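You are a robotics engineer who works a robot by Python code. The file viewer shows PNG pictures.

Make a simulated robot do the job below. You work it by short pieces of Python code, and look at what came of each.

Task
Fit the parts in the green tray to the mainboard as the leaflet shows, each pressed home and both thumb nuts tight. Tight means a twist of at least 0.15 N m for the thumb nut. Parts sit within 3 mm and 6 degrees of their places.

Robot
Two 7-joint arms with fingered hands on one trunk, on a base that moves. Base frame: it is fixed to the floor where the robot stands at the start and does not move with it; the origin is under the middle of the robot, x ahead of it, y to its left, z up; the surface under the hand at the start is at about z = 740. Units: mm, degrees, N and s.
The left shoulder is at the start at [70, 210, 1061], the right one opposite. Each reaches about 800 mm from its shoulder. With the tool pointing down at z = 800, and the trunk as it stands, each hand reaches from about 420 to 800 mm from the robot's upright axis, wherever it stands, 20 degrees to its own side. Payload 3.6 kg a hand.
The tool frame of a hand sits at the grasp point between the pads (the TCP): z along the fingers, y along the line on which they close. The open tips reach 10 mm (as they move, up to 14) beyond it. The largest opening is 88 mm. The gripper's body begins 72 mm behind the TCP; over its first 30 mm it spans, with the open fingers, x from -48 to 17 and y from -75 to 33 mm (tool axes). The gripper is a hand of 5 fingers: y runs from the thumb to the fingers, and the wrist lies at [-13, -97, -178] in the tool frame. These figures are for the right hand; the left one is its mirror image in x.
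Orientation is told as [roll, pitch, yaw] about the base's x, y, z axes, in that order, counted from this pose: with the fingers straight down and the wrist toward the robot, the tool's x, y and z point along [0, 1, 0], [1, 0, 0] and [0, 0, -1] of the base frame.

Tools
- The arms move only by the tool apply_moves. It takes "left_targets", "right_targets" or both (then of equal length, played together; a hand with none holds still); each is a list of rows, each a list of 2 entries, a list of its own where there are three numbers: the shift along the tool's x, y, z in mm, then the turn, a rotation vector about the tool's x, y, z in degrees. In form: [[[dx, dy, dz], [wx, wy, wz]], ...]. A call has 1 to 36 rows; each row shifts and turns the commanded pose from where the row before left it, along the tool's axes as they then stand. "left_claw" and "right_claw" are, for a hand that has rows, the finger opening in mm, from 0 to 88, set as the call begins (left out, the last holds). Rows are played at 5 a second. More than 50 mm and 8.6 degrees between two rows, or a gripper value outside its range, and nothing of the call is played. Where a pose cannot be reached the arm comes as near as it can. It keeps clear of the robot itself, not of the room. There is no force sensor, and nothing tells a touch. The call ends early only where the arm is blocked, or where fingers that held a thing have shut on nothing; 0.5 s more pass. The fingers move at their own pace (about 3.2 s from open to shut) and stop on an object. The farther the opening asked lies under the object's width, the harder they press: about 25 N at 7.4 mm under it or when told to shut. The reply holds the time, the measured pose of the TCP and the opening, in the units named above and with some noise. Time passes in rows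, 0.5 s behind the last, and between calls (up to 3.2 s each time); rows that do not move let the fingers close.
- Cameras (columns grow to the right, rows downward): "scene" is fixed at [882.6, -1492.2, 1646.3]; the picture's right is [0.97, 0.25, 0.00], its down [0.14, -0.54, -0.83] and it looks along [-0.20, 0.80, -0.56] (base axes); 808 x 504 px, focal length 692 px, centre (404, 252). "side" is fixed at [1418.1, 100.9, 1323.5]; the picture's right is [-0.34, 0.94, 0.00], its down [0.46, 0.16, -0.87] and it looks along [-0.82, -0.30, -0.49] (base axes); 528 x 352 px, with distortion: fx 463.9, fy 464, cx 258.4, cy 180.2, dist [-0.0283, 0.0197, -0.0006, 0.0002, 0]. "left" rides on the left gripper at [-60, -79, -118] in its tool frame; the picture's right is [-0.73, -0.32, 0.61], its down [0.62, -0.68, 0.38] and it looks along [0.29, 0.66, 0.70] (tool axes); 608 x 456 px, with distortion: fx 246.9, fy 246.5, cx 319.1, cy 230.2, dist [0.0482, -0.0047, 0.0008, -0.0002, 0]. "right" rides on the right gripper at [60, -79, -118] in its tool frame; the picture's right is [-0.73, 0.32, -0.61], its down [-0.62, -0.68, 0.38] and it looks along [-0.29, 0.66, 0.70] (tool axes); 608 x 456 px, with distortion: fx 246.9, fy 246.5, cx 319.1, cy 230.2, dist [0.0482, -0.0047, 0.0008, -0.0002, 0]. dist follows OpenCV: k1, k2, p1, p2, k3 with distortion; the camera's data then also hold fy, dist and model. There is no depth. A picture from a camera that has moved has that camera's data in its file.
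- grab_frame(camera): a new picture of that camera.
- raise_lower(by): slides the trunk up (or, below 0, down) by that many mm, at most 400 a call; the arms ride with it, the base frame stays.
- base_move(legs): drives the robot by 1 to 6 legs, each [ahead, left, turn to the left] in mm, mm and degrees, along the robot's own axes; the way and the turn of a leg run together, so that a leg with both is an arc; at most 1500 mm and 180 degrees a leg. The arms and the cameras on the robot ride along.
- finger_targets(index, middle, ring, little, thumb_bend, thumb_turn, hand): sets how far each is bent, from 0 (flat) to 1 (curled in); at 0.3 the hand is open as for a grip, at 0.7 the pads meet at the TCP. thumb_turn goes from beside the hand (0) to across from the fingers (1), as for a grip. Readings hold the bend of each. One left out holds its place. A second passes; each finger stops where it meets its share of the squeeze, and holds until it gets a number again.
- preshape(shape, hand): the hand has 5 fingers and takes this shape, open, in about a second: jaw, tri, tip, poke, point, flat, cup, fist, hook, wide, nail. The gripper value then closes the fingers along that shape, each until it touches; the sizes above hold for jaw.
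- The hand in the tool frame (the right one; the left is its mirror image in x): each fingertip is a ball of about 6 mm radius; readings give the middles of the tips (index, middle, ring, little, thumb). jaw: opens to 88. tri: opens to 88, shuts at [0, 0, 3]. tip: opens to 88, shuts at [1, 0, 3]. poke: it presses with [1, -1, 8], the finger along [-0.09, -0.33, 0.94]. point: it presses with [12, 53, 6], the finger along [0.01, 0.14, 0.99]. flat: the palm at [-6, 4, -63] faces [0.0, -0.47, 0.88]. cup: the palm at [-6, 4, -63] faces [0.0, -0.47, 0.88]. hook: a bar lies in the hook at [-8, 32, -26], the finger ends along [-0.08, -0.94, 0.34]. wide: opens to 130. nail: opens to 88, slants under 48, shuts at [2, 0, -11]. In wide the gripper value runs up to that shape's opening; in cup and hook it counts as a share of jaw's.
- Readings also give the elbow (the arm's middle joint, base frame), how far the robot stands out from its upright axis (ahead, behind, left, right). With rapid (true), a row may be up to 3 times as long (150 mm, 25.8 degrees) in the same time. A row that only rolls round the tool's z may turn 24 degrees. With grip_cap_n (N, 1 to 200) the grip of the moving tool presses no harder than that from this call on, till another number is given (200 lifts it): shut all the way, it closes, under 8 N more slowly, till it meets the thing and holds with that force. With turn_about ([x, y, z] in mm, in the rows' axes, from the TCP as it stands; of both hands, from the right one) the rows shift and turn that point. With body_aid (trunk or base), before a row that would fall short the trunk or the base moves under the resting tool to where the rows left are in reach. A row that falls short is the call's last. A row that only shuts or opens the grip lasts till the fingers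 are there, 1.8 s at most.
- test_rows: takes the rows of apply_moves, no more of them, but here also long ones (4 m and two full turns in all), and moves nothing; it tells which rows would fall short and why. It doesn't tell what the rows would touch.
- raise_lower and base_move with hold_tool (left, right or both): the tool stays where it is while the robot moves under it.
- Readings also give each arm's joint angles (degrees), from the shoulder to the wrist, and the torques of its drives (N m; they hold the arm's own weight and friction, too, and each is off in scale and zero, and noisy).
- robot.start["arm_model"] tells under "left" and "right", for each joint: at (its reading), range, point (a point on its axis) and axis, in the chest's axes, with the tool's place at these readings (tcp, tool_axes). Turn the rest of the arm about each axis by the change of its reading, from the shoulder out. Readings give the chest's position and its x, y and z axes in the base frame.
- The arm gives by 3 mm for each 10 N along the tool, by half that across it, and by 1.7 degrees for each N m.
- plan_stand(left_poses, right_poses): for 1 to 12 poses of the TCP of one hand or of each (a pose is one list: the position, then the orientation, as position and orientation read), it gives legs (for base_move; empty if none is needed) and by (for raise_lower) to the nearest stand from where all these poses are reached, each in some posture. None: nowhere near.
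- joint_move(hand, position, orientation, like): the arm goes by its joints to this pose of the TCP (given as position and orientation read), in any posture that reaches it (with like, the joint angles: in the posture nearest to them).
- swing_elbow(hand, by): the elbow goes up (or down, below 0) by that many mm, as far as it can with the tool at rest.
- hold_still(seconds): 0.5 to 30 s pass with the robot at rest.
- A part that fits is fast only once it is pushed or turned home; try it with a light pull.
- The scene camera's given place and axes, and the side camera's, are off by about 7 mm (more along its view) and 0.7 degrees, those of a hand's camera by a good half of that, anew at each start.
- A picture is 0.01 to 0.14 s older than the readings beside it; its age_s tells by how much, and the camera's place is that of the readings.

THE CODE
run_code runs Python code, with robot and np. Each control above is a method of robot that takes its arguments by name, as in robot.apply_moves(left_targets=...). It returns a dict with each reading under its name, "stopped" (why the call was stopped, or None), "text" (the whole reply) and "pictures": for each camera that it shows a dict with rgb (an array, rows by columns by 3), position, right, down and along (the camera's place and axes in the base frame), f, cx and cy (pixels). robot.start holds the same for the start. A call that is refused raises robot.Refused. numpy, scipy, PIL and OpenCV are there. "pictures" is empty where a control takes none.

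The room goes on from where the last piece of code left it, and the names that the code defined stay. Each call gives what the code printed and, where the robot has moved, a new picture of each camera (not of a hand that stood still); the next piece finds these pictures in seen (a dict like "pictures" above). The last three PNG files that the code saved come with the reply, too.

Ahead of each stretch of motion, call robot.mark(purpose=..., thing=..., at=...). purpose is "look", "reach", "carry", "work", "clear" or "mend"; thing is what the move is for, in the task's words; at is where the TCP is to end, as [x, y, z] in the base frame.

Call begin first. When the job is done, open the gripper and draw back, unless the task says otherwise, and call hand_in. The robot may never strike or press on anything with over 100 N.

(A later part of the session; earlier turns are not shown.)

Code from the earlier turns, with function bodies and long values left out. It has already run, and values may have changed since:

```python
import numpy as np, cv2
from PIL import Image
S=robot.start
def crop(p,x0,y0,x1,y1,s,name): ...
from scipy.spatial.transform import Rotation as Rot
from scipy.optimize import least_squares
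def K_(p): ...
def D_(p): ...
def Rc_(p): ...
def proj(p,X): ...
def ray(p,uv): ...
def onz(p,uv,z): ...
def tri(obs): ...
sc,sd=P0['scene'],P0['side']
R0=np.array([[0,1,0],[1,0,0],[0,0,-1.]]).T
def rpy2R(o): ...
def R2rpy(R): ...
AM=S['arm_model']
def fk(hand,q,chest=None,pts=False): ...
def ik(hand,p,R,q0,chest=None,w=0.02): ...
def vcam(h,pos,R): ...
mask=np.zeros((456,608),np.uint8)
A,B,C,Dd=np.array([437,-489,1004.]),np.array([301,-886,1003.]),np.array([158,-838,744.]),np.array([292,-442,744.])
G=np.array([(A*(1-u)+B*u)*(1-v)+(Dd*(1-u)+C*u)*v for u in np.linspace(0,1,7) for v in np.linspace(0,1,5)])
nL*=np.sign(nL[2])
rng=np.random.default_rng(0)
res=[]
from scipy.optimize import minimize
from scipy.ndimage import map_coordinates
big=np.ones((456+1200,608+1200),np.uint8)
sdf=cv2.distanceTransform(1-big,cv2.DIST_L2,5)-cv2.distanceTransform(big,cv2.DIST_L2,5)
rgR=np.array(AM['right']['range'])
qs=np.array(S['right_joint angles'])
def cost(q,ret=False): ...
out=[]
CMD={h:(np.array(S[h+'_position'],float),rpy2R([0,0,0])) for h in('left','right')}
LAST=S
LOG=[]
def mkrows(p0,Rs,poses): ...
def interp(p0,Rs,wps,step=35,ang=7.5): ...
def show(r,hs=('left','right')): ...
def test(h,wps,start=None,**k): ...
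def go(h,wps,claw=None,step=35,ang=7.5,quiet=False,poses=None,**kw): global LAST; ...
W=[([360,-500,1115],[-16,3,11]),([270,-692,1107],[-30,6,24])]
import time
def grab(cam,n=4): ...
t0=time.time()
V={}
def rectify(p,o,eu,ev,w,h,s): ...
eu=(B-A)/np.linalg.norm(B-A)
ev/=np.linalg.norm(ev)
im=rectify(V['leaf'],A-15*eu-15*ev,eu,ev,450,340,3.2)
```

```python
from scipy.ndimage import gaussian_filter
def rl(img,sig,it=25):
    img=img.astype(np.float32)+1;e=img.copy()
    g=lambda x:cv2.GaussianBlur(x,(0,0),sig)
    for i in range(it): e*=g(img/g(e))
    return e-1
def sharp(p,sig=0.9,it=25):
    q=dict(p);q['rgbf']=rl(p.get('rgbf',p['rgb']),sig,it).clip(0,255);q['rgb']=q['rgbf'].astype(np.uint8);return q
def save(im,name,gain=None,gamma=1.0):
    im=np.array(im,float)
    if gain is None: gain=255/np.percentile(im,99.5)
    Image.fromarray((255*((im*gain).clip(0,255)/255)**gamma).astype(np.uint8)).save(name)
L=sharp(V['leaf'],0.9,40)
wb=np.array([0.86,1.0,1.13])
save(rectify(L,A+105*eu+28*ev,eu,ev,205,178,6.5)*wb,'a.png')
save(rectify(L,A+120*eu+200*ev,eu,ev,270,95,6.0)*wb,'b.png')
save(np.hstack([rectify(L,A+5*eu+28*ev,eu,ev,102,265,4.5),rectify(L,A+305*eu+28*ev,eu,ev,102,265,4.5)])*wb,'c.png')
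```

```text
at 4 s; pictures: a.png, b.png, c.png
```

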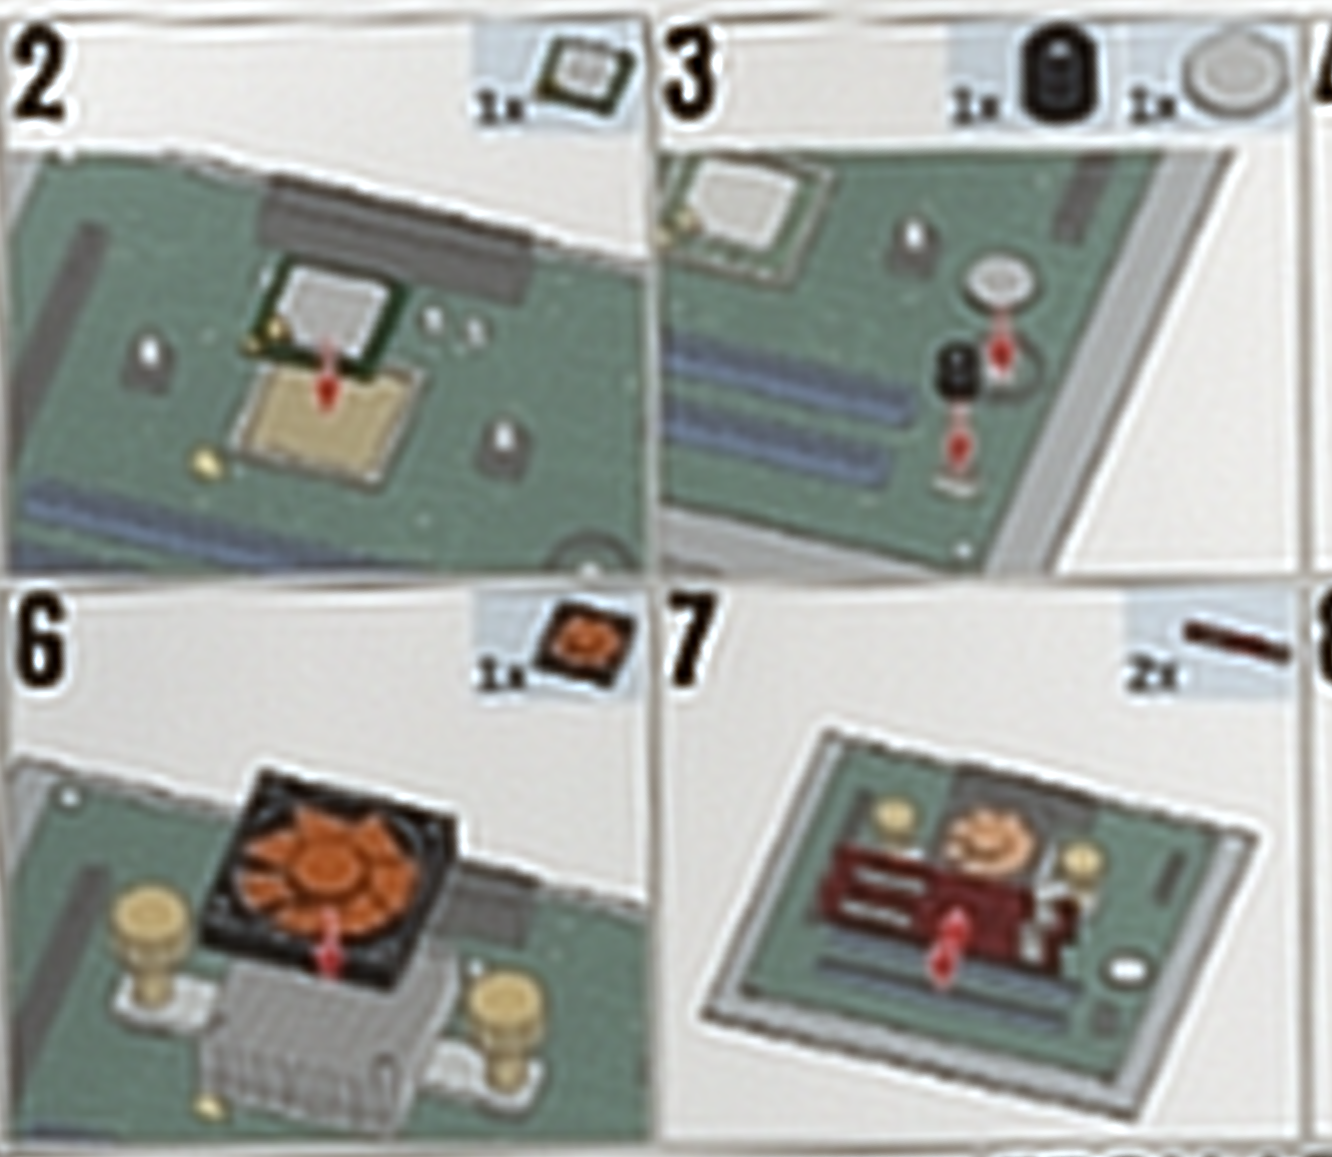

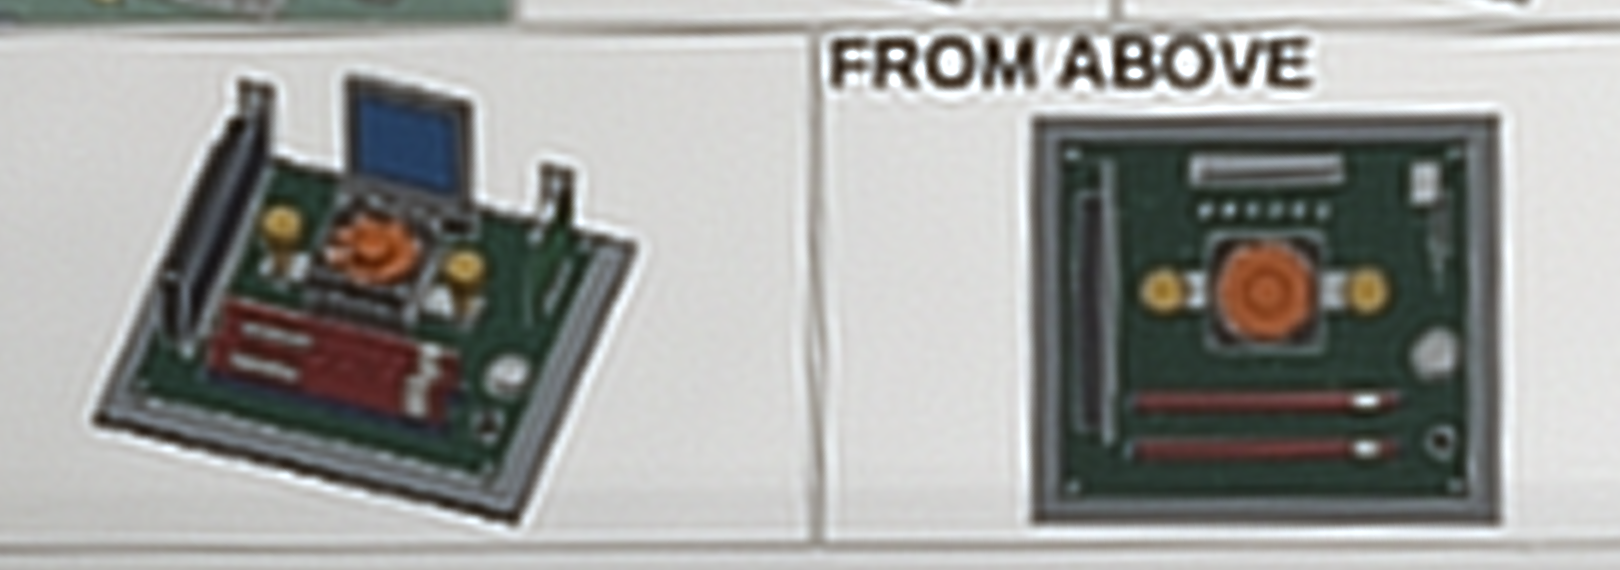

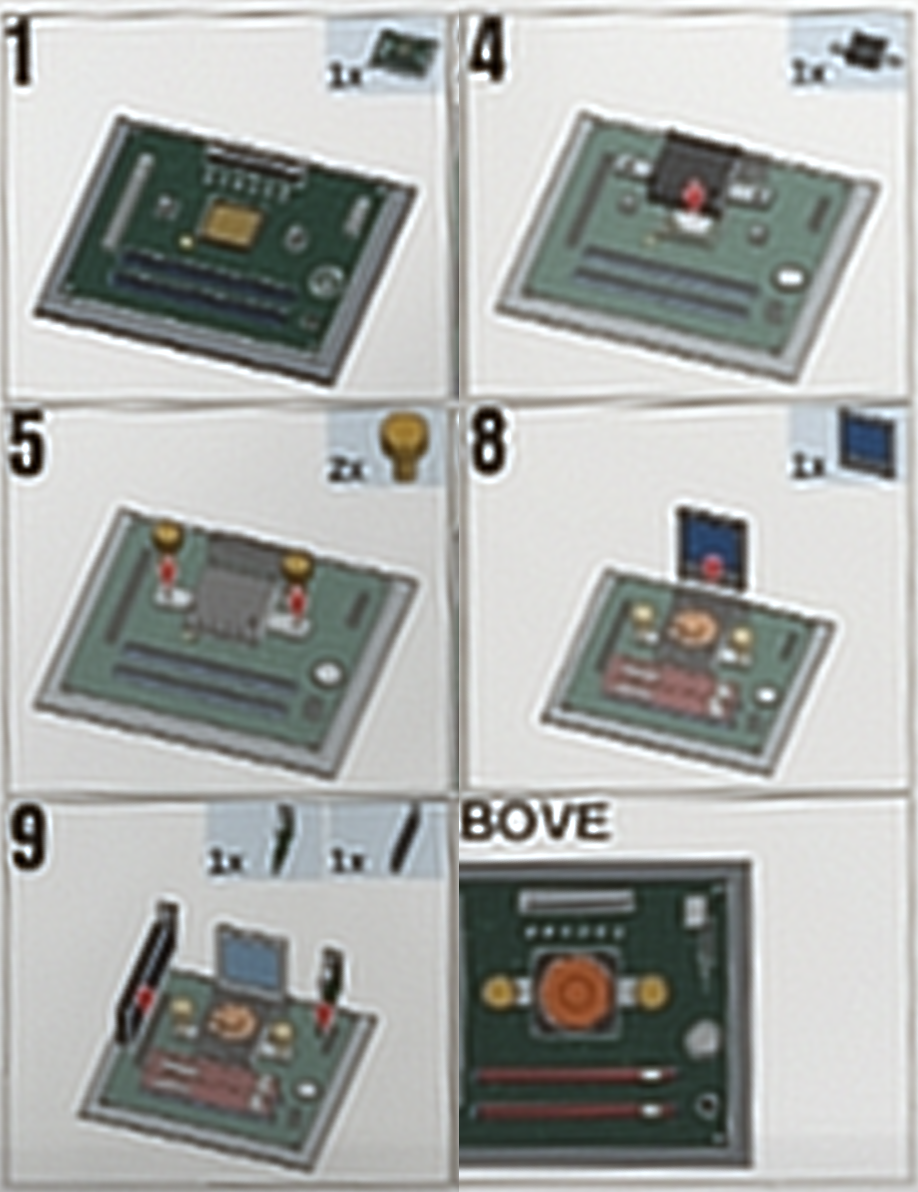

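```python
MOUNT={'left':np.array([-60,-79,-118.]),'right':np.array([60,-79,-118.])}
print(V['leaf']['position'], V['leaf']['position']-CMD['right'][1]@MOUNT['right'], fk('right',LAST['right_joint angles'],(np.array(LAST['chest position']),np.array(LAST['chest axes']).T))[0])
print(Rc_(V['leaf'])@CMD['right'][1]*1000, Rc_(V['right0'])@R0*1000, Rc_(V['left0'])@R0*1000)
print(LAST['text'])
YAW=-18.9
TO=np.array([570,35,0.]);TR=Rot.from_euler('z',YAW,degrees=True).as_matrix()
def T2B(x): return np.array(x,float)@TR.T+TO
def B2T(x): return (np.array(x,float)-TO)@TR
def top(p,z,a0,a1,b0,b1,s,grid=None,gamma=0.8):
    # up = +a (ahead), left = +b
    im=rectify(p,T2B([a1,b1,z]),-TR[:,1],-TR[:,0],b1-b0,a1-a0,s)
    im=(255*(im/max(np.percentile(im,99.7),1)).clip(0,1)**gamma).astype(np.uint8).copy()
    if grid:
        for a in np.arange(np.ceil(a0/grid)*grid,a1,grid):
            y=int(round((a1-a)*s));cv2.putText(im,'%g'%a,(2,y+4),0,0.42,(255,255,0),1,cv2.LINE_AA)
            for b in np.arange(np.ceil(b0/grid)*grid,b1,grid):
                x=int(round((b1-b)*s));cv2.drawMarker(im,(x,y),(255,0,255),cv2.MARKER_CROSS,5,1)
        for b in np.arange(np.ceil(b0/grid)*grid,b1,grid):
            x=int(round((b1-b)*s));cv2.putText(im,'%g'%b,(x-12,12),0,0.42,(255,255,0),1,cv2.LINE_AA)
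    return im
def sv(im,name): Image.fromarray(im).save(name)
V['right0s']=sharp(V['right0']);V['side0s']=sharp(V['side0'],0.7,15)
sv(top(V['left0'],755,-150,250,-300,200,3,20),'a.png')
sv(top(V['right0s'],755,-150,250,-400,200,2.6,20),'b.png')
sv(top(V['side0s'],755,-150,250,-400,200,2.6,20),'c.png')
```

```text
[ 158.2 -619.7 1188.7] [ 268.21 -692.18 1108.65] [ 264.78 -691.7  1108.31]
[[-727.01  323.76 -605.5 ]
 [-621.23 -685.76  379.21]
 [-292.46  651.85  699.69]] [[-726.08  324.29 -606.34]
 [-624.11 -680.92  383.18]
 [-288.61  656.64  696.79]] [[-725.56 -323.23  607.52]
 [ 623.34 -682.73  381.21]
 [ 291.56  655.28  696.85]]
t: 3.5
left_position: [548.8, 147.9, 985.9]
left_orientation: [0.1, 0.1, 0.0]
left_finger_gap: 87.4
left_shape: jaw
left_bend: [0.3, 0.3, 0.3, 0.3, 0.3, 0.97]
left_fingertips: [[-5.4, 49.0, 1.7], [8.8, 49.8, 2.8], [23.4, 49.8, 0.7], [36.2, 47.5, -16.3], [-0.3, -50.2, 0.4]]
left_joint angles: [104.7, 45.1, -89.1, 108.3, 70.2, -81.0, 64.6]
left_joint torques: [14.74, -1.85, 6.05, -0.91, -0.53, 0.33, -0.11]
left_elbow: [302.4, 407.3, 1120.0]
right_position: [267.5, -693.0, 1107.8]
right_orientation: [-30.0, 6.1, 23.7]
right_finger_gap: 87.8
right_shape: jaw
right_bend: [0.3, 0.3, 0.3, 0.3, 0.3, 0.97]
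right_fingertips: [[4.4, 49.0, 1.2], [-8.5, 49.9, 3.6], [-23.4, 49.4, -0.9], [-35.8, 47.8, -16.5], [-0.8, -50.0, 0.6]]
right_joint angles: [51.7, 125.8, -42.0, 78.2, 123.8, -69.8, -71.1]
right_joint torques: [-1.26, 9.24, 4.94, -1.25, 0.28, 0.5, -0.03]
right_elbow: [-46.6, -469.4, 1175.3]
right joints allow a turn about the tool's z of: [50.0, -30.0]
trunk travel left (down, up): [-596.0, 344.0]
robot x, y, heading: [3.0, 0.3, -0.1]
stands out: [613.0, 267.0, 469.0, 724.0]
chest position: [1.3, -1.2, 1058.7]
chest axes: [[1.0, 0.0, -0.0015], [0.0, 1.0, 0.0011], [0.0015, -0.0011, 1.0]]
at 4 s; pictures: a.png, b.png, c.png
```

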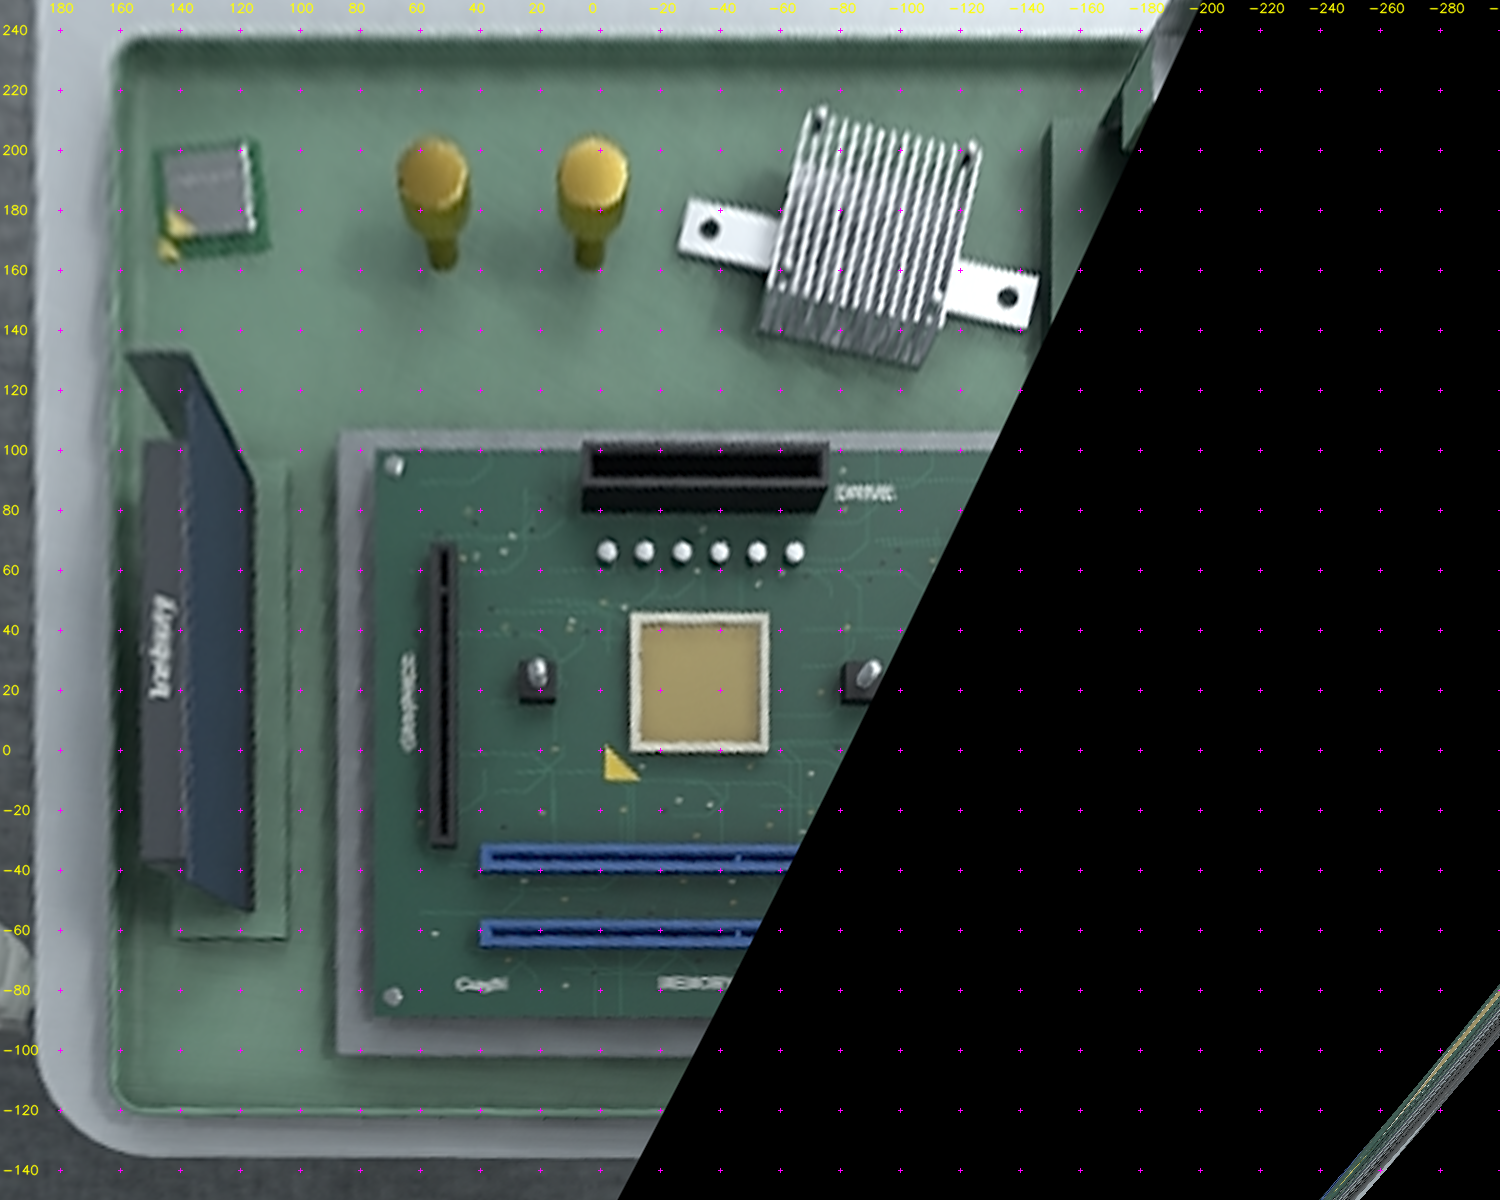

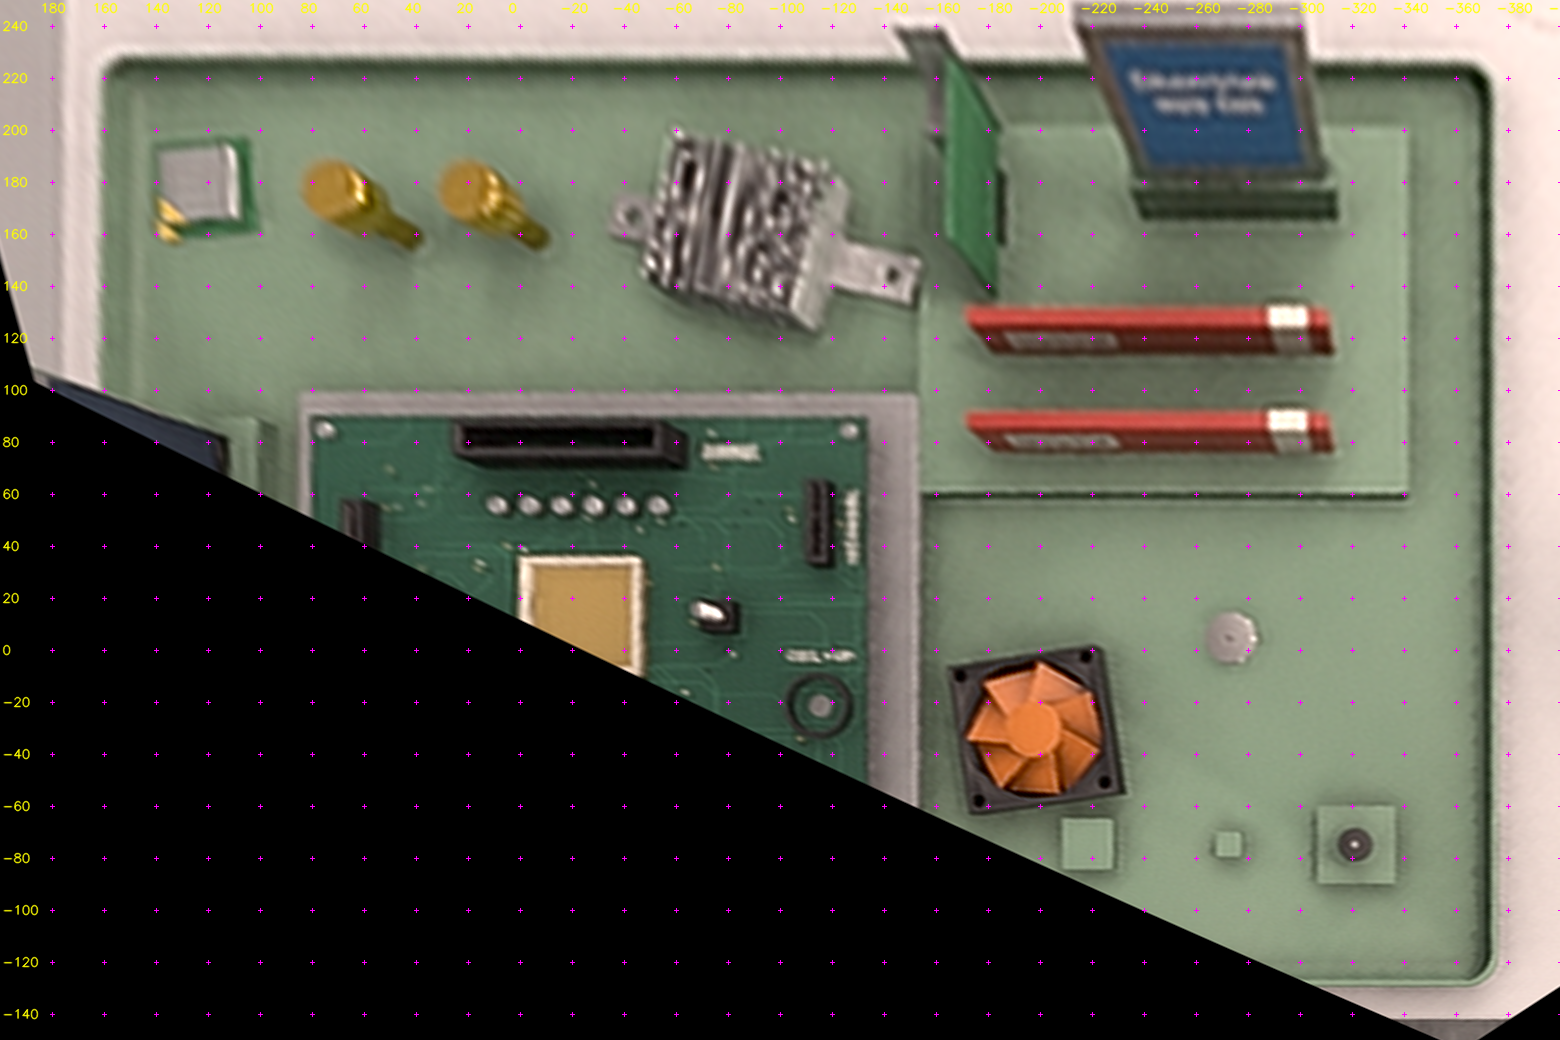

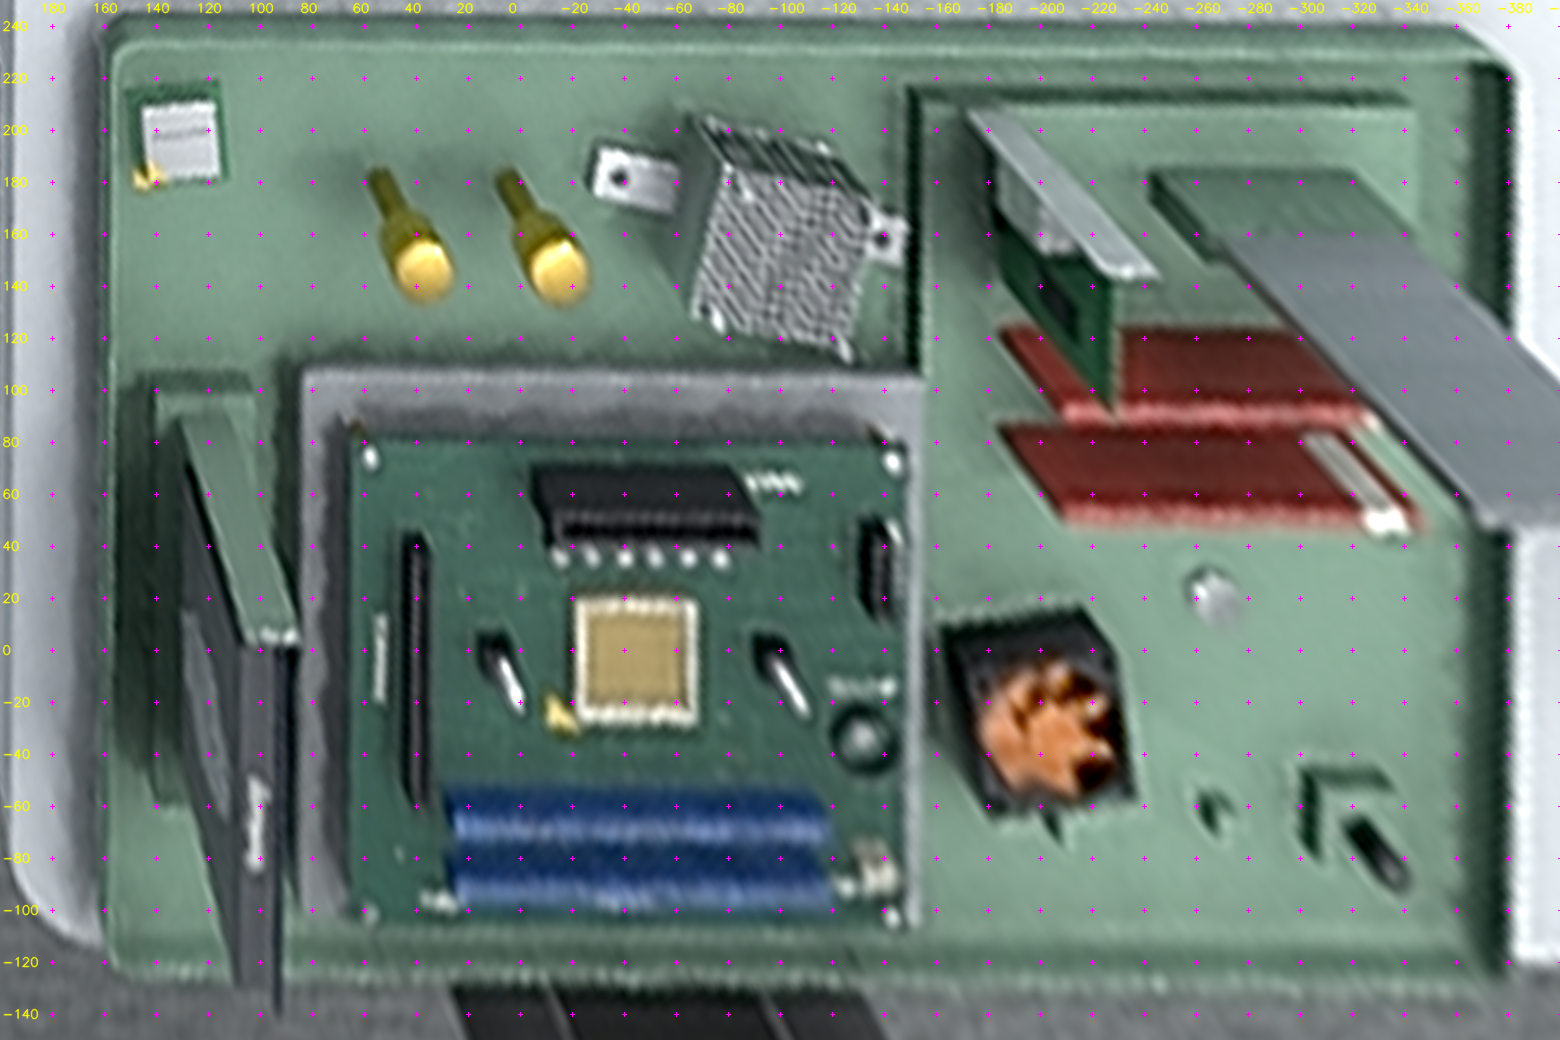

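```python
OBS=[]  # (view, name, uv, sigma_px)
def addmap(view,z,a1,b1,s,d,sig=0.5,p=None):
    p=p or V[view]
    for n,(x,y) in d.items():
        uv=proj(p,T2B([a1-y/s,b1-x/s,z]))[0]
        OBS[:]=[o for o in OBS if not(o[0]==view and o[1]==n)]
        OBS.append((view,n,uv,sig))
addmap('left0',755,250,200,3,dict(cpu=(208,191),nut1=(432,172),nut2=(593,172),hsL=(710,229),hsR=(1008,297),sFL=(394,465),sNL=(393,996),kFL=(630,612),kFR=(769,612),kNL=(630,750),kNR=(769,750),c1=(607,550),c6=(795,550),tri=(616,768)))
addmap('right0',755,250,200,2.6,dict(cpu=(193,183),nut1=(331,187),nut2=(466,187),hsL=(633,215),hsR=(893,274),sFL=(325,430),sFR=(849,430),kFL=(518,556),kFR=(640,556),c1=(497,505),c6=(659,505),hold=(820,706),coin=(1232,637),buz=(1354,845)))
addmap('side0',755,250,200,2.6,dict(cpu=(181,141),nut1=(425,272),nut2=(560,274),hsL=(619,177),hsR=(882,240),sFL=(370,457),sFR=(892,462),sNL=(368,914),sNR=(892,916),c1=(560,558),c6=(721,559),hold=(863,736),coin=(1212,598),buz=(1392,876),tri=(560,717),kNL=(579,724),kNR=(698,725)))
CAL={c:np.zeros(6) for c in('left','right','scene','side')};VC={};PT={}
def corr(p,d):
    q=dict(p);R=Rc_(p);q['position']=p['position']+R.T@d[:3]
    q['right'],q['down'],q['along']=Rot.from_rotvec(np.radians(d[3:])).as_matrix().T@R;return q
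def cv_(view):
    p=V[view];return corr(corr(p,CAL[p['cam']]),VC.get(view,np.zeros(6)))
def ba(sp=0.25,sr=0.04,verbose=True,extra=None):
    names=sorted({o[1] for o in OBS if sum(q[1]==o[1] for q in OBS)>1});ob=[o for o in OBS if o[1] in names]
    views=sorted({o[0] for o in ob});hv=[v for v in views if V[v]['cam'] in('left','right')];cams=list(CAL)
    for n in names:
        if n not in PT: PT[n]=B2T(tri([(cv_(o[0]),o[2]) for o in ob if o[1]==n])[0])
    x0=np.r_[np.ravel([CAL[c] for c in cams]),np.ravel([VC.get(v,np.zeros(6)) for v in hv]),np.ravel([PT[n] for n in names])]
    by={v:(np.array([names.index(o[1]) for o in ob if o[0]==v]),np.array([o[2] for o in ob if o[0]==v]),np.array([o[3] for o in ob if o[0]==v])) for v in views}
    def f(x,rep=False):
        C=x[:24].reshape(4,6);W=x[24:24+6*len(hv)].reshape(-1,6);X=x[24+6*len(hv):].reshape(-1,3);out=[]
        for v in views:
            p=corr(V[v],C[cams.index(V[v]['cam'])])
            if v in hv:p=corr(p,W[hv.index(v)])
            i,uv,sg=by[v];e=proj(p,T2B(X[i]))-uv;out.append((e/sg[:,None]).ravel())
            if rep:print(v,len(i),'rms',np.sqrt((e**2).mean()).round(2),[(names[k],ee.round(1)) for k,ee in zip(i,e) if np.abs(ee).max()>1.0], W[hv.index(v)] if v in hv else '')
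        out.append((C[:2]/[2.5,2.5,2.5,.35,.35,.35]).ravel());out.append((C[2:]/[5,5,8,.5,.5,.5]).ravel());out.append((W/[sp,sp,sp,sr,sr,sr]).ravel())
        if extra: out.append(extra(dict(zip(names,X)),dict(zip(cams,C))))
        return np.concatenate(out)
    r=least_squares(f,x0,loss='soft_l1',f_scale=2);x=r.x
    for k,c in enumerate(cams):CAL[c]=x[6*k:6*k+6]
    for k,v in enumerate(hv):VC[v]=x[24+6*k:30+6*k]
    for n,X in zip(names,x[24+6*len(hv):].reshape(-1,3)):PT[n]=X
    if verbose:
        f(x,True);sdv=np.sqrt(np.diag(np.linalg.pinv(r.jac.T@r.jac)))
        for k,c in enumerate(cams):print(c,CAL[c],'+-',sdv[6*k:6*k+6])
        print({n:PT[n].round(1).tolist() for n in names if not n.startswith('_')})
ba()
print('leg',B2T(onz(sc,(566,447),0)),'table corner',B2T(onz(sc,(667,238),740)))
print('cab',B2T(onz(sc,(328,158),720)),B2T(onz(sc,(408,100),720)),B2T(onz(sc,(408,168),300)),'wall',B2T(onz(sc,(620,331),0)),B2T(onz(sc,(806,392),0)))
print('robot',B2T([3,0,0]))
sv(top(cv_('scene0'),770,-150,250,-400,200,2.6,20),'a.png')
crop(V['scene0'],130,40,480,300,4,'b.png')
```

```text
left0 14 rms 0.08 [] [ 0.01  0.01 -0.01 -0.    0.    0.  ]
right0 14 rms 0.1 [] [ 0.   -0.01  0.01 -0.    0.    0.  ]
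side0 16 rms 0.1 [] 
left [ 0.9   1.14 -1.48 -0.1   0.11  0.13] +- [2.17 2.25 2.16 0.27 0.29 0.25]
right [ 0.39 -1.27  1.31 -0.11  0.31  0.12] +- [2.21 2.32 2.19 0.24 0.29 0.24]
scene [ 0.  0. -0. -0.  0. -0.] +- [5.  5.  8.  0.5 0.5 0.5]
side [ 0.69 -0.03 -3.03 -0.19  0.03 -0.19] +- [3.91 4.29 6.52 0.27 0.21 0.36]
{'buz': [-71.6, -321.4, 761.3], 'c1': [56.6, -3.0, 768.4], 'c6': [56.4, -63.2, 768.4], 'coin': [10.7, -272.4, 744.0], 'cpu': [189.4, 131.8, 747.4], 'hold': [-18.2, -120.3, 762.9], 'hsL': [176.5, -39.2, 746.9], 'hsR': [153.1, -140.6, 747.1], 'kFL': [37.5, -10.4, 767.4], 'kFR': [37.6, -55.2, 766.6], 'kNL': [-7.1, -10.3, 767.7], 'kNR': [-7.1, -54.9, 767.7], 'nut1': [171.2, 51.7, 775.5], 'nut2': [170.8, 1.7, 775.9], 'sFL': [86.8, 65.9, 763.1], 'sFR': [86.0, -131.5, 762.9], 'sNL': [-85.6, 66.5, 763.5], 'tri': [-11.4, -6.1, 762.9]}
leg [433.33  89.41   0.  ] table corner [552.67 178.61 740.  ]
cab [-427.65  102.03  720.  ] [-477.46  619.75  720.  ] [-636.95  868.52  300.  ] wall [392.62 698.75   0.  ] [1002.81  733.3     0.  ]
robot [-525.09 -216.77    0.  ]
at 4 s; pictures: a.png, b.png
```

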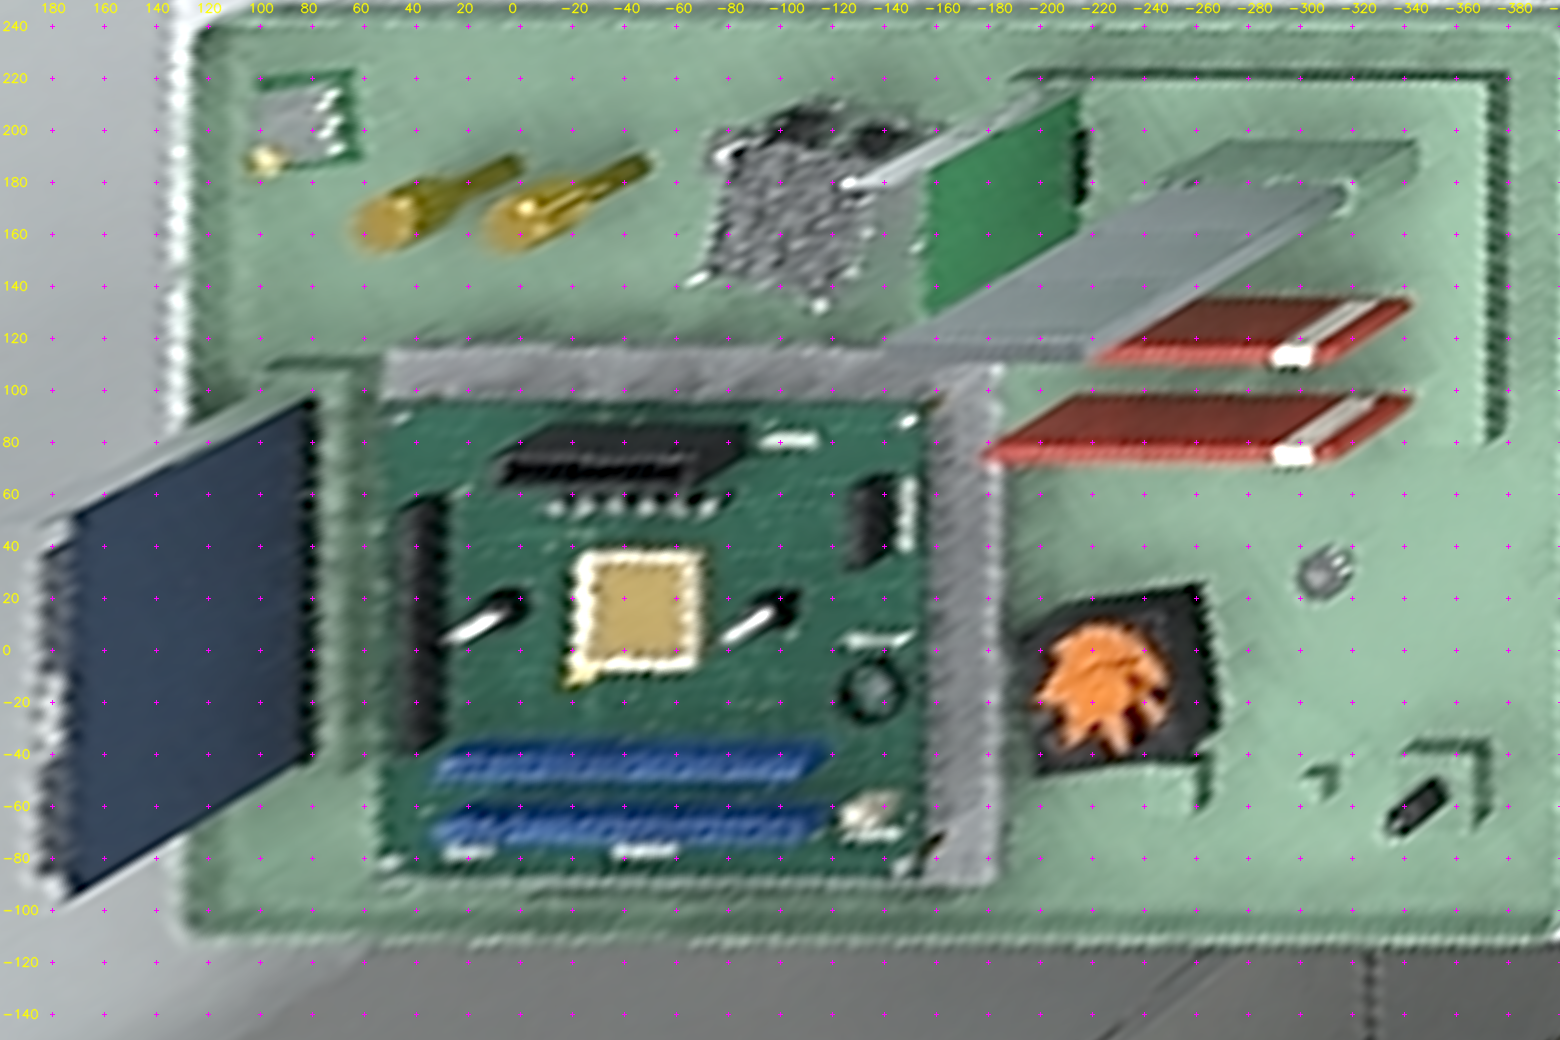

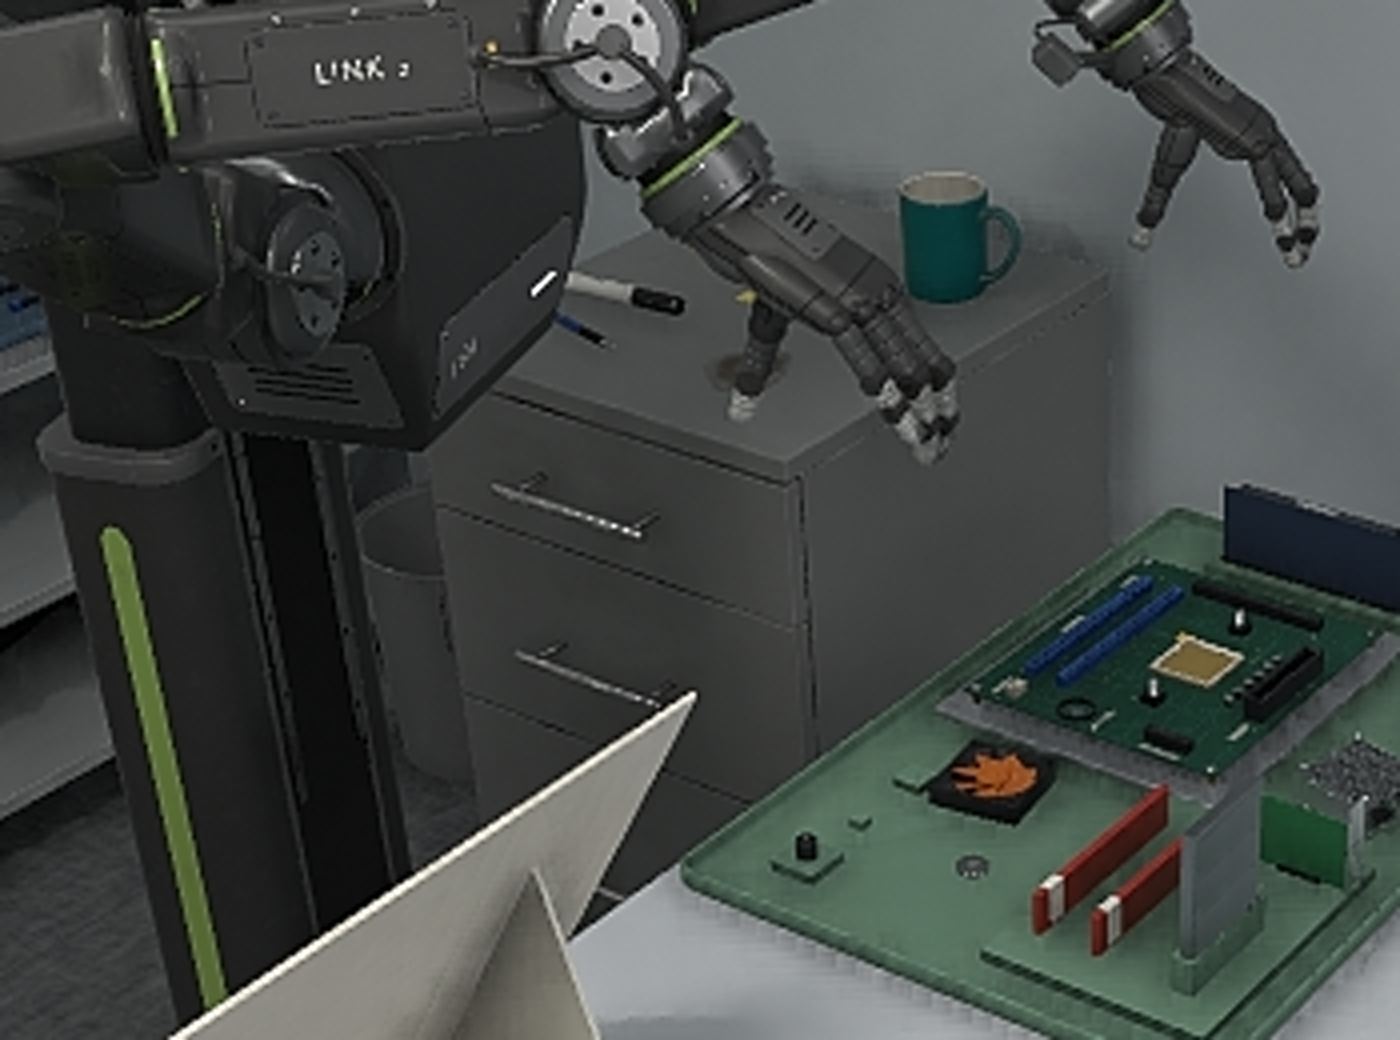

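```python
addmap('scene0',770,250,200,2.6,dict(cpu=(298,118),nut1=(386,227),nut2=(519,226),sFL=(400,418),sFR=(909,420),sNL=(393,863),sNR=(903,865),c1=(555,507),c6=(708,507),hold=(871,692),coin=(1323,572),buz=(1398,822),tri=(577,677)))
ba()
for a,b in [((290,174),(508,203)),((254,161),(522,182)),((290,216),(493,243)),((259,203),(508,222))]:
    X,e=tri([(cv_('scene0'),a),(cv_('side0'),b)]);print(B2T(X),e)
def TP(a,b,z,yaw=0,pitch=0,roll=0): return T2B([a,b,z]),rpy2R([roll,pitch,YAW+yaw])
# fast reach test: scan the elbow circle by IK from a few seeds
def chest_at(a,b,hd,z=1061): 
    return (T2B([a,b,z]),Rot.from_euler('z',YAW+hd,degrees=True).as_matrix())
def jac_ik(hand,p,R,q0,chest,it=60,marg=2):
    m=AM[hand];rg=np.array(m['range']);q=np.array(q0,float);ax=np.array(m['axis']);ax/=np.linalg.norm(ax,axis=1)[:,None];pt=np.array(m['point']);at=np.array(m['at'])
    pc=chest[1].T@(p-chest[0]);Rt=chest[1].T@R
    for k in range(it):
        Rs=Rot.from_rotvec(ax*np.radians(q-at)[:,None]).as_matrix();Rr=np.eye(3);t=np.zeros(3);A_=np.zeros((7,3));P_=np.zeros((7,3))
        for i in range(7):
            A_[i]=Rr@ax[i];P_[i]=Rr@pt[i]+t;t=t+Rr@(pt[i]-Rs[i]@pt[i]);Rr=Rr@Rs[i]
        pp=Rr@m['tcp']+t;RR=Rr@np.array(m['tool_axes']).T
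        e=np.r_[pc-pp,200*Rot.from_matrix(Rt@RR.T).as_rotvec()]
        if np.linalg.norm(e)<0.3:break
        J=np.vstack([np.cross(A_,pp-P_).T,200*A_.T]);free=np.ones(7,bool)
        for _ in range(3):
            Jf=J*free;dq=np.degrees(Jf.T@np.linalg.solve(Jf@Jf.T+100*np.eye(6),e))
            bad=((q<=rg[:,0]+marg)&(dq<0))|((q>=rg[:,1]-marg)&(dq>0))
            if not bad.any():break
            free&=~bad
        q=np.clip(q+dq*min(1,20/np.abs(dq).max()),rg[:,0]+marg,rg[:,1]-marg)
    return q,np.linalg.norm(e),P_
SEED={'left':[[60,45,-60,70,60,-50,50],[40,80,-40,70,60,-20,50]],'right':[[60,45,-60,70,60,-50,50],[20,90,0,80,90,-30,30]]}
def reach(h,pose,ch):
    best=min((jac_ik(h,*pose,s,ch) for s in SEED[h]),key=lambda r:r[1]);return best
def yawrange(h,a,b,z,ch):
    out=[]
    y0=-30 if h=='left' else 30
    q0,e,_=reach(h,TP(a,b,z,y0),ch)
    if e>1:
        ok=[y for y in range(-120,121,10) if reach(h,TP(a,b,z,y),ch)[1]<1]
        return (min(ok),max(ok)) if ok else None
    for sg in(-1,1):
        q=q0;y=y0
        while abs(y)<200:
            qq,e,_=jac_ik(h,*TP(a,b,z,y+sg*10),q,ch)
            if e>1:break
            q=qq;y+=sg*10
        out.append(y)
    return tuple(out)
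JOB={'left':dict(cpu=(190,132,750),sock=(15,-32,775),hs=(165,-90,760),nut2=(171,2,772),st1=(15,18,805),st2=(15,-82,805),gfx=(20,120,815),gfxh=(10,52,870),nic=(170,-182,790),buz=(-72,-321,760),buzp=(-65,-120,785),coin=(10,-272,750),drv=(172,-272,840)),
 'right':dict(buz=(-72,-321,760),buzp=(-65,-120,785),coin=(10,-272,750),fanp=(15,-32,810),ram=(118,-245,775),ramp=(-65,-32,795),drv=(172,-272,840),drvp=(83,-32,890),nic=(170,-182,790),nicp=(60,-120,830),st2=(15,-82,805))}
for st in [(-525,-217,18.9,1061),(-440,-190,18.9,1061),(-440,-160,0,1061),(-440,-160,10,1061),(-470,-170,5,1020)]:
    ch=chest_at(*st);print(st)
    for h in JOB: print('  ',h,{k:yawrange(h,*v,ch) for k,v in JOB[h].items()})
```

```text
left0 14 rms 0.12 [] [ 0.01  0.01 -0.01 -0.    0.    0.  ]
right0 14 rms 0.12 [] [ 0.   -0.01  0.01 -0.    0.    0.  ]
scene0 13 rms 0.26 [] 
side0 17 rms 0.12 [] 
left [ 1.06  1.34 -1.54 -0.11  0.13  0.18] +- [2.16 2.23 2.07 0.26 0.28 0.24]
right [ 0.27 -1.16  1.27 -0.15  0.27  0.13] +- [2.11 2.15 2.11 0.22 0.27 0.23]
scene [ 1.21 -0.99 -0.27  0.04  0.17 -0.21] +- [4.53 4.58 6.64 0.17 0.17 0.26]
side [-0.22  0.02 -3.06 -0.18  0.09 -0.25] +- [3.75 4.03 5.27 0.24 0.21 0.29]
{'buz': [-72.2, -321.4, 760.8], 'c1': [56.0, -3.1, 768.3], 'c6': [55.9, -63.2, 768.3], 'coin': [10.2, -272.3, 743.8], 'cpu': [189.3, 131.9, 747.1], 'hold': [-18.8, -120.5, 763.3], 'hsL': [175.9, -39.3, 746.7], 'hsR': [152.5, -140.7, 746.9], 'kFL': [36.9, -10.5, 767.3], 'kFR': [37.1, -55.3, 766.5], 'kNL': [-7.7, -10.4, 767.8], 'kNR': [-7.7, -54.9, 767.8], 'nut1': [170.3, 51.4, 775.5], 'nut2': [170.0, 1.4, 775.6], 'sFL': [86.2, 65.7, 763.1], 'sFR': [85.3, -131.7, 762.6], 'sNL': [-86.0, 66.5, 763.7], 'sNR': [-86.5, -131.7, 763.0], 'tri': [-12.2, -6.1, 763.6]}
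[-658.79  185.74  564.38] [array([0. , 0.1]), array([ 0.1, -0.1])]
[-825.49  189.05  566.56] [array([-0.1, -0.3]), array([-0.1,  0.2])]
[-670.56  177.9   399.63] [array([0.1, 0.2]), array([ 0.1, -0.2])]
[-824.61  185.77  402.15] [array([-0.2, -0.6]), array([-0.3,  0.5])]
(-525, -217, 18.9, 1061)
   left {'cpu': None, 'sock': (-100, 90), 'hs': None, 'nut2': None, 'st1': (-100, 90), 'st2': (-100, 70), 'gfx': (-80, 90), 'gfxh': (-90, 90), 'nic': None, 'buz': (-110, 0), 'buzp': (-140, 80), 'coin': (-80, 10), 'drv': None}
   right {'buz': (-10, 200), 'buzp': (-80, 190), 'coin': (-90, 170), 'fanp': (-50, 140), 'ram': (-70, 120), 'ramp': (-50, 170), 'drv': (-60, 100), 'drvp': (-40, 110), 'nic': (-60, 90), 'nicp': (-60, 130), 'st2': (-60, 150)}
(-440, -190, 18.9, 1061)
   left {'cpu': (-30, 60), 'sock': (-140, 100), 'hs': (-70, 50), 'nut2': (-60, 70), 'st1': (-130, 110), 'st2': (-140, 80), 'gfx': (-110, 100), 'gfxh': (-120, 100), 'nic': (-60, 20), 'buz': (-130, -10), 'buzp': (-180, 70), 'coin': (-120, 10), 'drv': None}
code10:26: RuntimeWarning: divide by zero encountered in scalar divide
  q=np.clip(q+dq*min(1,20/np.abs(dq).max()),rg[:,0]+marg,rg[:,1]-marg)
   right {'buz': (70, 120), 'buzp': (-30, 200), 'coin': (-20, 200), 'fanp': (-70, 170), 'ram': (-80, 150), 'ramp': (-60, 200), 'drv': (-60, 120), 'drvp': (-50, 140), 'nic': (-70, 130), 'nicp': (-70, 160), 'st2': (-80, 180)}
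(-440, -160, 0, 1061)
   left {'cpu': (-80, 90), 'sock': (-180, 90), 'hs': (-110, 70), 'nut2': (-100, 80), 'st1': (-160, 100), 'st2': (-170, 100), 'gfx': (-140, 70), 'gfxh': (-140, 80), 'nic': (-100, 60), 'buz': (-170, 0), 'buzp': (-200, 80), 'coin': (-150, 30), 'drv': (-80, 30)}
   right {'buz': (30, 200), 'buzp': (-70, 200), 'coin': (-90, 190), 'fanp': (-30, 150), 'ram': (-80, 130), 'ramp': (-20, 180), 'drv': (-70, 100), 'drvp': (-30, 120), 'nic': (-60, 100), 'nicp': (-60, 140), 'st2': (-50, 160)}
(-440, -160, 10, 1061)
   left {'cpu': (-60, 80), 'sock': (-160, 110), 'hs': (-80, 60), 'nut2': (-80, 80), 'st1': (-150, 110), 'st2': (-150, 100), 'gfx': (-130, 100), 'gfxh': (-130, 100), 'nic': (-80, 30), 'buz': (-140, -10), 'buzp': (-200, 80), 'coin': (-130, 10), 'drv': (-50, -10)}
   right {'buz': (50, 120), 'buzp': (-60, 200), 'coin': (-60, 200), 'fanp': (-50, 160), 'ram': (-80, 140), 'ramp': (-50, 200), 'drv': (-70, 110), 'drvp': (-50, 130), 'nic': (-70, 120), 'nicp': (-80, 150), 'st2': (-80, 170)}
(-470, -170, 5, 1020)
   left {'cpu': (-50, 80), 'sock': (-140, 100), 'hs': (-80, 60), 'nut2': (-80, 70), 'st1': (-130, 90), 'st2': (-140, 90), 'gfx': (-120, 80), 'gfxh': (-120, 80), 'nic': (-70, 40), 'buz': (-150, 0), 'buzp': (-180, 110), 'coin': (-140, 30), 'drv': (-60, 0)}
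   right {'buz': (30, 200), 'buzp': (-90, 190), 'coin': (-100, 170), 'fanp': (-40, 140), 'ram': (-70, 120), 'ramp': (-30, 170), 'drv': (-70, 100), 'drvp': (-30, 110), 'nic': (-60, 100), 'nicp': (-60, 130), 'st2': (-60, 150)}
at 4 s; pictures: none, as the robot has not moved
```

```python
tgt=T2B([-445,-165,0]);th=np.radians(-18.8)
d=tgt[:2]-np.array([3,0.3]);c,s=np.cos(-th/2),np.sin(-th/2)
v=np.array([[c,-s],[s,c]])@d/np.sinc(th/2/np.pi);print(tgt,v)
robot.mark(purpose='reach',thing='processor',at=T2B([189,132,752]).round().tolist())
r=robot.base_move(legs=[[float(v[0]),float(v[1]),-18.8]]);LAST=r
print(r['text'])
```

```text
[95.55 23.04  0.  ] [87.98 37.72]
t: 5.4
left_position: [661.2, -12.4, 985.4]
left_orientation: [0.1, 0.3, -18.6]
left_finger_gap: 87.4
left_shape: jaw
left_bend: [0.3, 0.3, 0.3, 0.3, 0.3, 0.97]
left_fingertips: [[-5.4, 49.0, 1.7], [8.8, 49.8, 2.8], [23.4, 49.8, 0.7], [36.2, 47.5, -16.3], [-0.3, -50.2, 0.4]]
left_joint angles: [104.6, 45.0, -89.1, 108.2, 70.2, -80.9, 64.6]
left_joint torques: [14.9, -1.43, 6.03, -0.73, -0.5, 0.22, -0.09]
left_elbow: [510.5, 314.4, 1121.3]
right_position: [126.7, -718.2, 1108.3]
right_orientation: [-30.0, 6.3, 5.2]
right_finger_gap: 87.8
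right_shape: jaw
right_bend: [0.3, 0.3, 0.3, 0.3, 0.3, 0.97]
right_fingertips: [[4.4, 49.0, 1.2], [-8.5, 49.9, 3.6], [-23.4, 49.4, -0.9], [-35.8, 47.8, -16.5], [-0.8, -50.0, 0.6]]
right_joint angles: [51.6, 125.7, -41.9, 77.9, 123.8, -69.9, -71.1]
right_joint torques: [-1.05, 9.65, 4.73, -1.29, 0.32, 0.48, -0.07]
right_elbow: [-97.9, -407.0, 1177.7]
trunk travel left (down, up): [-596.0, 344.0]
robot x, y, heading: [98.8, 25.3, -18.6]
stands out: [614.0, 267.0, 469.0, 725.0]
chest position: [95.4, 21.3, 1058.6]
chest axes: [[0.9479, -0.3186, -0.0021], [0.3186, 0.9479, 0.0011], [0.0016, -0.0017, 1.0]]
at 5 s; pictures: scene, right, left, side
```

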